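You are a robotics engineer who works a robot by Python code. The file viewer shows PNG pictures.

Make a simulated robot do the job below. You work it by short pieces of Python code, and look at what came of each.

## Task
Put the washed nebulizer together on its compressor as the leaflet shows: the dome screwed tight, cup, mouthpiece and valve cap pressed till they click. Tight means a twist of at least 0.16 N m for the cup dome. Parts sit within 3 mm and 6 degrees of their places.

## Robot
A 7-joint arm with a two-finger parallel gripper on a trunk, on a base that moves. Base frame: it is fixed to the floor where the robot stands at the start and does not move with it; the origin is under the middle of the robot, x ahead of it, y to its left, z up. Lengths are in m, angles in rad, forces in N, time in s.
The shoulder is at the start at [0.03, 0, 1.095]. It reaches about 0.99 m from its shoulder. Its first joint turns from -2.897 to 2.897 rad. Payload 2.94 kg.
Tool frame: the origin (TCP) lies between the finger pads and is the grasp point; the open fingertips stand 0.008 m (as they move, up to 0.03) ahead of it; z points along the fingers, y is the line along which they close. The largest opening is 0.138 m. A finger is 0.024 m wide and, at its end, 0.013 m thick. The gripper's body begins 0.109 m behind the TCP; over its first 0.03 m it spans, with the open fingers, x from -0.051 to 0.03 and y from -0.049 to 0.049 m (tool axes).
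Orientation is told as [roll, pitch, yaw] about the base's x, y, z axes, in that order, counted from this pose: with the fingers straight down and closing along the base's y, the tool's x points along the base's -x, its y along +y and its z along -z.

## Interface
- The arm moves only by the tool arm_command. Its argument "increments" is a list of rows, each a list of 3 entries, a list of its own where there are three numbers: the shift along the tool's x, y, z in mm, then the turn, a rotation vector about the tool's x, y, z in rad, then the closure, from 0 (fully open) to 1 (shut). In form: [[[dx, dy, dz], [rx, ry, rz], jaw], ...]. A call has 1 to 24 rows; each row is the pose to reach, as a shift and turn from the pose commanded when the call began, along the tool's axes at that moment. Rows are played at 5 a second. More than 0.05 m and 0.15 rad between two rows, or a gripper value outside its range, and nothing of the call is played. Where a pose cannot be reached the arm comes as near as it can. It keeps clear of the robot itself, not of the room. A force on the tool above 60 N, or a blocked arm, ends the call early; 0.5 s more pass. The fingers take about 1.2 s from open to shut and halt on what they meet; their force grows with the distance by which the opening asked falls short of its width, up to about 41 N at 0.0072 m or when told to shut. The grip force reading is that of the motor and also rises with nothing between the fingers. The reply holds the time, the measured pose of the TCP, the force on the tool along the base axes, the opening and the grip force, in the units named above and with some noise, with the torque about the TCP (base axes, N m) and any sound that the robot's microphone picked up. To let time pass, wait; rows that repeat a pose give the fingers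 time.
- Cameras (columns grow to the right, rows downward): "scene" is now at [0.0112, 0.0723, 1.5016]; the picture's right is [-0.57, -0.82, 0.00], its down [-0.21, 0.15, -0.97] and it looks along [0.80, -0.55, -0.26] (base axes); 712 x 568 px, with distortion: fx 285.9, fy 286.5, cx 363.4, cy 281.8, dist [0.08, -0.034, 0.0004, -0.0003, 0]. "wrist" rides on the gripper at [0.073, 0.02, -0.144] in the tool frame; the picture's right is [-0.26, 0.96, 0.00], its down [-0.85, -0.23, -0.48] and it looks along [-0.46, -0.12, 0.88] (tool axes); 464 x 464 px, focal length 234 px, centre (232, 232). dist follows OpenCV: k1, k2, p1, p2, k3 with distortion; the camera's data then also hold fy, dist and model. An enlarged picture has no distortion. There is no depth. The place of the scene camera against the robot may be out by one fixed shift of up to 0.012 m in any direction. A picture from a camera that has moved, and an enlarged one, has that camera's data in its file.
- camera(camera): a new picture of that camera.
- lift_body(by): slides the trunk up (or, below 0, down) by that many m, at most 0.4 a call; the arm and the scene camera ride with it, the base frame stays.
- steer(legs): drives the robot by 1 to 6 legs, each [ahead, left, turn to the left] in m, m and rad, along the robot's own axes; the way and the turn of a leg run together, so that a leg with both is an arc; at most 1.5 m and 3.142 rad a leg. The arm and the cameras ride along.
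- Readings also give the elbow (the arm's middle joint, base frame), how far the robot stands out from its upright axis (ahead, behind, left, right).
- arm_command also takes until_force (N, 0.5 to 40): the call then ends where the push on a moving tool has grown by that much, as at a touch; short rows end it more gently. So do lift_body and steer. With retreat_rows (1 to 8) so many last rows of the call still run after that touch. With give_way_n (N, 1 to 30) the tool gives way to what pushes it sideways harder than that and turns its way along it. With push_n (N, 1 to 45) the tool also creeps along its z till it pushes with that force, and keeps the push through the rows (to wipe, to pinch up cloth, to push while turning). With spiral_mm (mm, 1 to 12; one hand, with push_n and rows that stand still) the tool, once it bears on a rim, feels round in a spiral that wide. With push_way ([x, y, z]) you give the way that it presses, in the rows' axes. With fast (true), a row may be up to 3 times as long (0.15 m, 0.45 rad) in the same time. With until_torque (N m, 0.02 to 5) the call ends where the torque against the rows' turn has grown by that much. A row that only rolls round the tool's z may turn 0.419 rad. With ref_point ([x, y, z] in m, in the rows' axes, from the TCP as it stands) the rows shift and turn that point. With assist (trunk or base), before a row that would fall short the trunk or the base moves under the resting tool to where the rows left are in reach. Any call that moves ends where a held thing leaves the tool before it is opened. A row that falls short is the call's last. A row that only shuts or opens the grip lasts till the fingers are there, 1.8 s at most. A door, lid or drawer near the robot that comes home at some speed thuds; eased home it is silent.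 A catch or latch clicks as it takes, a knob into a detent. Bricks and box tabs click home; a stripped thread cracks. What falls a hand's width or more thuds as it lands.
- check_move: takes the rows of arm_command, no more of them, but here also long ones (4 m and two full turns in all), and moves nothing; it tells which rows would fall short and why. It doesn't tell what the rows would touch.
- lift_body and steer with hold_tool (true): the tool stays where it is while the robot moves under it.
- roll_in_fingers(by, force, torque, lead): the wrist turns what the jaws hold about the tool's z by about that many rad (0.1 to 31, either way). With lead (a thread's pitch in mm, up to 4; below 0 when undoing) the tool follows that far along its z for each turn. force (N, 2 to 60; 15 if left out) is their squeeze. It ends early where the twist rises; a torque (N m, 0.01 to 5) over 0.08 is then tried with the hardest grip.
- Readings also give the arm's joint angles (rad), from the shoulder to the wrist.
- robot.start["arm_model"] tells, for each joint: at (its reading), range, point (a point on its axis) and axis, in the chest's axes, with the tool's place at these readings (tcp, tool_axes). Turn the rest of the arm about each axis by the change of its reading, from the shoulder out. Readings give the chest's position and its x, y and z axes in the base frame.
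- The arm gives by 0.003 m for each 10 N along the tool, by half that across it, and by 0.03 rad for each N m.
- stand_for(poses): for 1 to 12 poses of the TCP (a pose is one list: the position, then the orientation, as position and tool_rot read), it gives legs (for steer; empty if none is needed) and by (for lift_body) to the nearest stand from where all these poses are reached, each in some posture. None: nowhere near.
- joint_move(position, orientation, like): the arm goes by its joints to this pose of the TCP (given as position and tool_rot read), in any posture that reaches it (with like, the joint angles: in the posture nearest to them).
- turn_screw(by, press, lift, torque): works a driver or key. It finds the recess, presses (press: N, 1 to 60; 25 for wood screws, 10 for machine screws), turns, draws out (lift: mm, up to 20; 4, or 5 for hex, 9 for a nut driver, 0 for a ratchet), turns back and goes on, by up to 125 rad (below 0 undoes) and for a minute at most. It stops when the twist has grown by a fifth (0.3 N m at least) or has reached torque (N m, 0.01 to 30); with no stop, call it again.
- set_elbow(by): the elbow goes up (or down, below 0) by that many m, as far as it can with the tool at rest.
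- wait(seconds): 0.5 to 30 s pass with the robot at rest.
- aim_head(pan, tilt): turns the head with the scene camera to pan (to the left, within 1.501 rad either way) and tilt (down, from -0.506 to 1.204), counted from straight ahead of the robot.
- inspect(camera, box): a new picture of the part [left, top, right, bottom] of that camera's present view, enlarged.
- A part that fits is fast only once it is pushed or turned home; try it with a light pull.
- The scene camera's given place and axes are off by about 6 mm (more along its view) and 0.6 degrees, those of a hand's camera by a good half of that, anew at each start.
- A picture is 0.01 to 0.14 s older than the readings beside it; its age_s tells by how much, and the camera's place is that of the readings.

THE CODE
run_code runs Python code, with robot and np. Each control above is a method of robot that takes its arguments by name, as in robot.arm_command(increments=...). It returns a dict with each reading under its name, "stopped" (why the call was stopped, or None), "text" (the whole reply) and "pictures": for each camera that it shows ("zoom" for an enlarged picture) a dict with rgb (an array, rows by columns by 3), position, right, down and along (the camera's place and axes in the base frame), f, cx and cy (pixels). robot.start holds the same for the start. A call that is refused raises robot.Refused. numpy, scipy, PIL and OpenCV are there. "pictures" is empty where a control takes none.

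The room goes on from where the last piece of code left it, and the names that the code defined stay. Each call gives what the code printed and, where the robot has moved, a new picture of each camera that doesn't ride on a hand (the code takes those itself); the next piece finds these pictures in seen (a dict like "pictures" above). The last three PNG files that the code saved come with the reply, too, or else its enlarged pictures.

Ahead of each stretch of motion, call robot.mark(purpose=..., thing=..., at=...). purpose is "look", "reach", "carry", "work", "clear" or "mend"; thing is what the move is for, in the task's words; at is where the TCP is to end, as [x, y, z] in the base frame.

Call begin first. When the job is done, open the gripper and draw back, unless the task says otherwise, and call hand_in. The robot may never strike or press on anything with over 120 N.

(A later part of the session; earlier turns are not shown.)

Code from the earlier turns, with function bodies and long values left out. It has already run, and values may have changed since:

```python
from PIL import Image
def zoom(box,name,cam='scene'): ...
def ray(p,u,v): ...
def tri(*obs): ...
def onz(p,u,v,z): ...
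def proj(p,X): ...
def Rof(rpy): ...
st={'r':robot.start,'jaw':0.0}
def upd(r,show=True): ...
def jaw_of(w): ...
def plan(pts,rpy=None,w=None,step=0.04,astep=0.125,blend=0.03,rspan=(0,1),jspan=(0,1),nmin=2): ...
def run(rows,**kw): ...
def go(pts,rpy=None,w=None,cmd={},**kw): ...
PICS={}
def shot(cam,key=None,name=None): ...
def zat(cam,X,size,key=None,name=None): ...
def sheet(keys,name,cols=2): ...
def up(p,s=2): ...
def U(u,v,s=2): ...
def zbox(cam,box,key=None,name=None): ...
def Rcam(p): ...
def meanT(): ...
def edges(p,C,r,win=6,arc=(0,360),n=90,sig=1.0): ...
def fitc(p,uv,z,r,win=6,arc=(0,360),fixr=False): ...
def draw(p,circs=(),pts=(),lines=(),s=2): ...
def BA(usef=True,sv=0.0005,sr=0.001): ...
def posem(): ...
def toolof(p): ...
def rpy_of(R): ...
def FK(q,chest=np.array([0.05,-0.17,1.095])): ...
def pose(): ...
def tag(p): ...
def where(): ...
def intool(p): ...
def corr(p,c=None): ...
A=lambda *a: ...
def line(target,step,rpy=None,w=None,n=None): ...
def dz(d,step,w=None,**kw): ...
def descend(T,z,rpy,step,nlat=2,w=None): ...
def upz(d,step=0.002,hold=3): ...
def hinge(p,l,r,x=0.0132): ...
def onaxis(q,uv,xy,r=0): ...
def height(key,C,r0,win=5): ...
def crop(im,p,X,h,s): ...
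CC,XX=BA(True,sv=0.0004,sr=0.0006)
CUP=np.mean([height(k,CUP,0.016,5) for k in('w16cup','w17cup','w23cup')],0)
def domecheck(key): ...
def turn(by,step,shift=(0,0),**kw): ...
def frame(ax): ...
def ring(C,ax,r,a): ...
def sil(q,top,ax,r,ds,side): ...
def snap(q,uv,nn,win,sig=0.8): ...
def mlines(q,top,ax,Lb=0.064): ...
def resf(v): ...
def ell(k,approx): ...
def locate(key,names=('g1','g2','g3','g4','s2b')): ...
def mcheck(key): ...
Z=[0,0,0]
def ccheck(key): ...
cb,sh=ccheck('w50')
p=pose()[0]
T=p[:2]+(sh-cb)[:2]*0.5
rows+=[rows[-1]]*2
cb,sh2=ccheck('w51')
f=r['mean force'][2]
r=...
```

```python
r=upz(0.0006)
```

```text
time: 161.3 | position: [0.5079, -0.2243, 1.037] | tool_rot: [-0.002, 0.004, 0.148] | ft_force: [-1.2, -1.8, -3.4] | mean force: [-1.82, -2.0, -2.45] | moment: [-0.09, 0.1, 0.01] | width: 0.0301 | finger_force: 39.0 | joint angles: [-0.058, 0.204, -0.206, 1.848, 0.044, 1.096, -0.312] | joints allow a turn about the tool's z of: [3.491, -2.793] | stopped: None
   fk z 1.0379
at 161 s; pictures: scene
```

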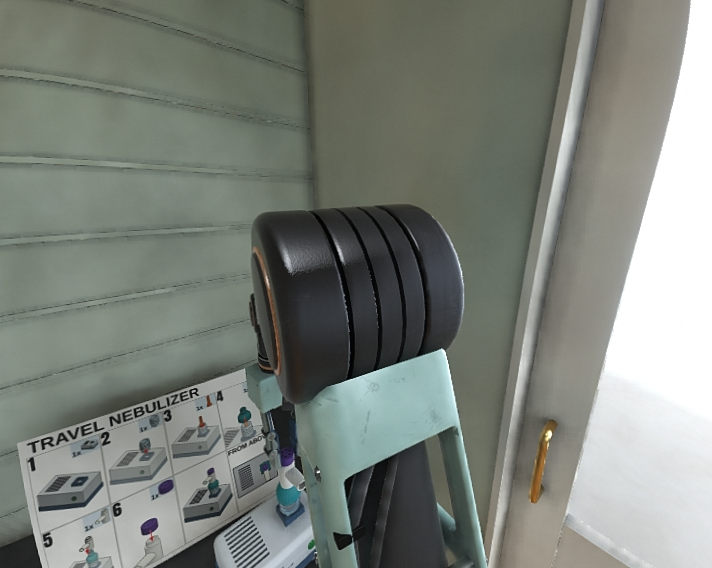

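```python
p,R=pose();d=(R.T@np.array([-0.0002,-0.0002,-0.0032])*1000);j=st['jaw']
END=[0.45,-0.29,1.16]
robot.mark(purpose='clear',thing='valve cap',at=END)
r=run([[(d/2).round(3).tolist(),Z,j],[d.round(3).tolist(),Z,j]])
assert 'heard' not in r and r['ft_force'][2]>0.5
r=run([[Z,Z,jaw_of(w)] for w in(0.032,0.042,0.06)])
assert 'heard' not in r
go([[p[0],p[1],1.12],END],None,0.138,blend=0.04,step=0.03,jspan=(0,0.8));where()
zat('wrist',[0.49,-0.224,0.97],0.2,'w52');Image.fromarray(draw(corr(PICS['w52']),pts=[XX[n] for n in('s1','s2','s4','s1b','s2b','s4b','g1')])).save('z1.png')
shot('scene');zat('scene',CUP+[0,0,0.02],0.22,'s52','z2.png')
Image.fromarray(st['wrist']['rgb']).save('w.png')
```

```text
time: 161.9 | position: [0.5078, -0.2244, 1.037] | tool_rot: [0.0, 0.001, 0.148] | ft_force: [-1.2, -0.1, 5.3] | moment: [-0.02, 0.09, 0.01] | width: 0.0301 | finger_force: 38.6 | joint angles: [-0.056, 0.204, -0.206, 1.85, 0.045, 1.093, -0.316] | joints allow a turn about the tool's z of: [3.491, -2.793] | stopped: None
time: 163.5 | position: [0.5078, -0.2245, 1.0371] | tool_rot: [0.0, 0.001, 0.148] | ft_force: [1.2, 0.9, 0.4] | mean force: [-0.27, 0.01, 0.29] | moment: [0.0, -0.06, -0.01] | width: 0.06 | finger_force: 0.1 | joint angles: [-0.056, 0.202, -0.206, 1.85, 0.047, 1.093, -0.316] | joints allow a turn about the tool's z of: [4.189, -2.793] | stopped: None
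time: 165.6 | position: [0.4502, -0.2906, 1.1571] | tool_rot: [0.003, -0.002, 0.15] | ft_force: [-0.4, 0.4, -0.4] | moment: [-0.01, 0.06, -0.03] | width: 0.1381 | finger_force: 0.1 | joint angles: [0.04, 0.01, -0.281, 1.726, 0.007, 1.405, -0.473] | joints allow a turn about the tool's z of: [3.316, -2.443] | stopped: None
fk [ 0.4496 -0.2907  1.1583] [ 0.0032 -0.0027  0.1509] | cam-fk [0.3 0.  0.3] [ 1.2  0.5 -2.3] | meas-fk [ 0.6  0.1 -1.2] [-0.2  0.7 -0.9]
at 166 s; pictures: scene, z1.png, z2.png, w.png
```

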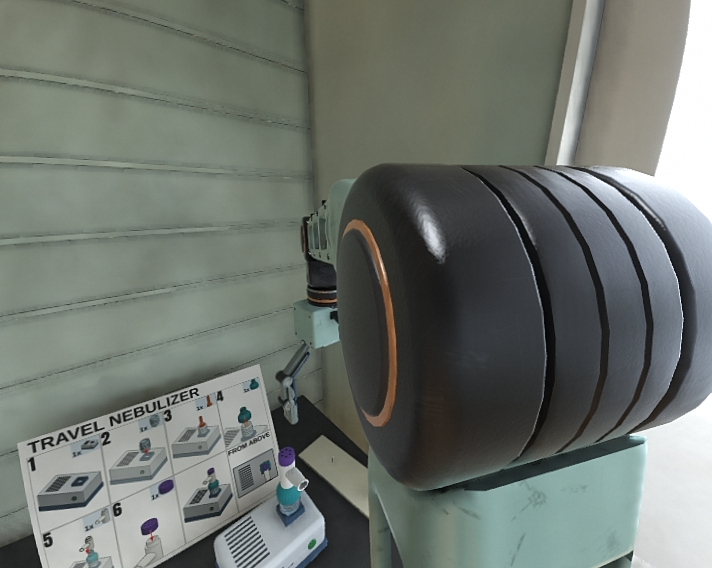

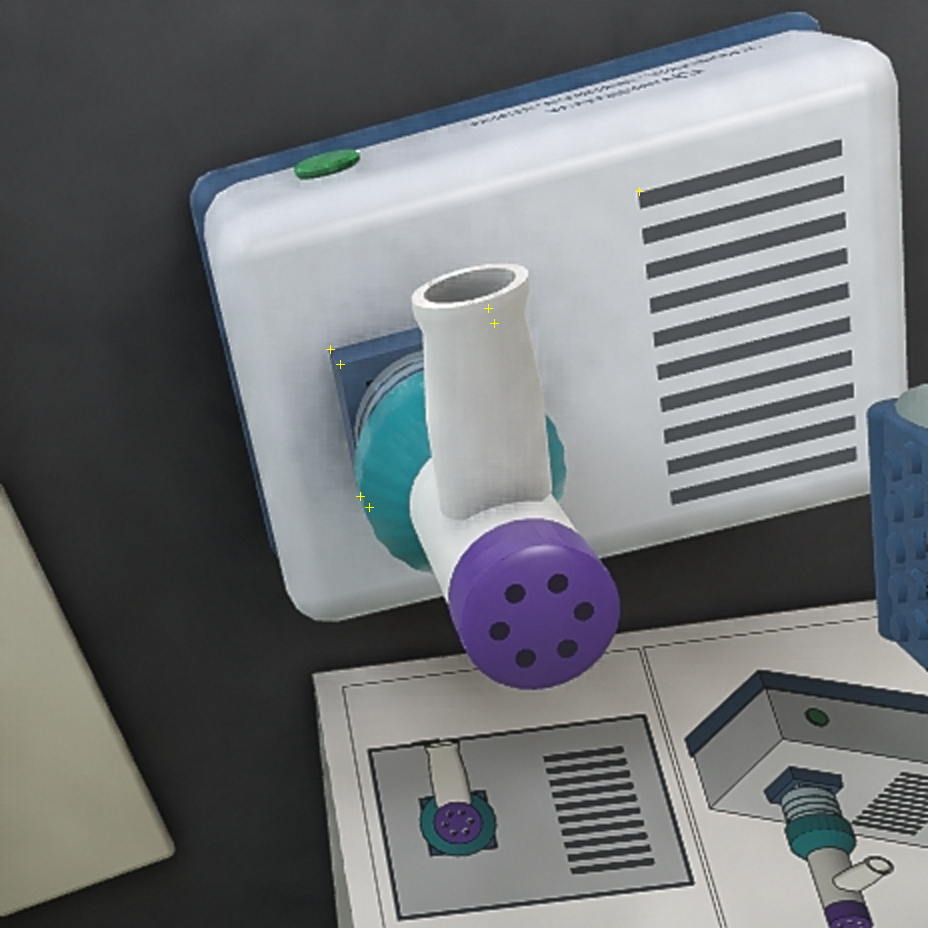

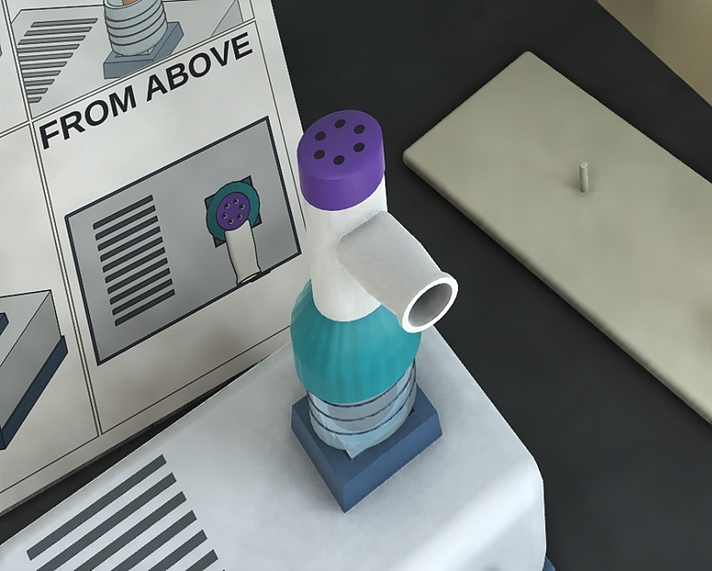

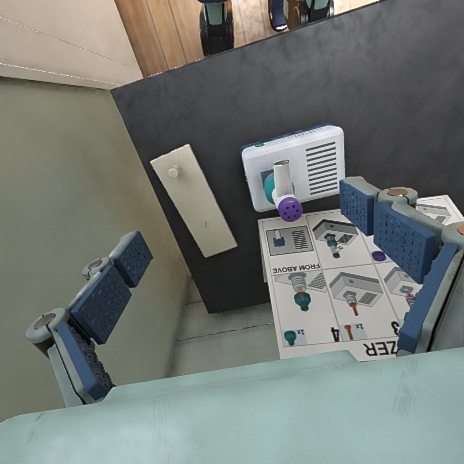

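```python
q=corr(PICS['w52'])
Hc=np.array([onz(q,*U(*a),1.0245) for a in[(515,593),(558,583),(584,611),(567,649),(525,658),(499,630)]]);c=Hc.mean(0)
tip=onz(q,*U(471,286),1.000);d=c-tip
print('cap centre',c,'socket',XX['hole'],'spout deg',np.degrees(np.arctan2(d[1],d[0])))
a=onz(q,*U(639,193),0.882);b=onz(q,*U(672,505),0.882);print('compressor deg',np.degrees(np.arctan2(*(b-a)[[1,0]])))
```

```text
cap centre [ 0.5075 -0.2242  1.0245] socket [ 0.5072 -0.2241  0.8829] spout deg 7.838472114216849
compressor deg 8.268449457552421
at 166 s; pictures: none, as the robot has not moved
```

Request:
hand_in()

```text
Handed in.
```

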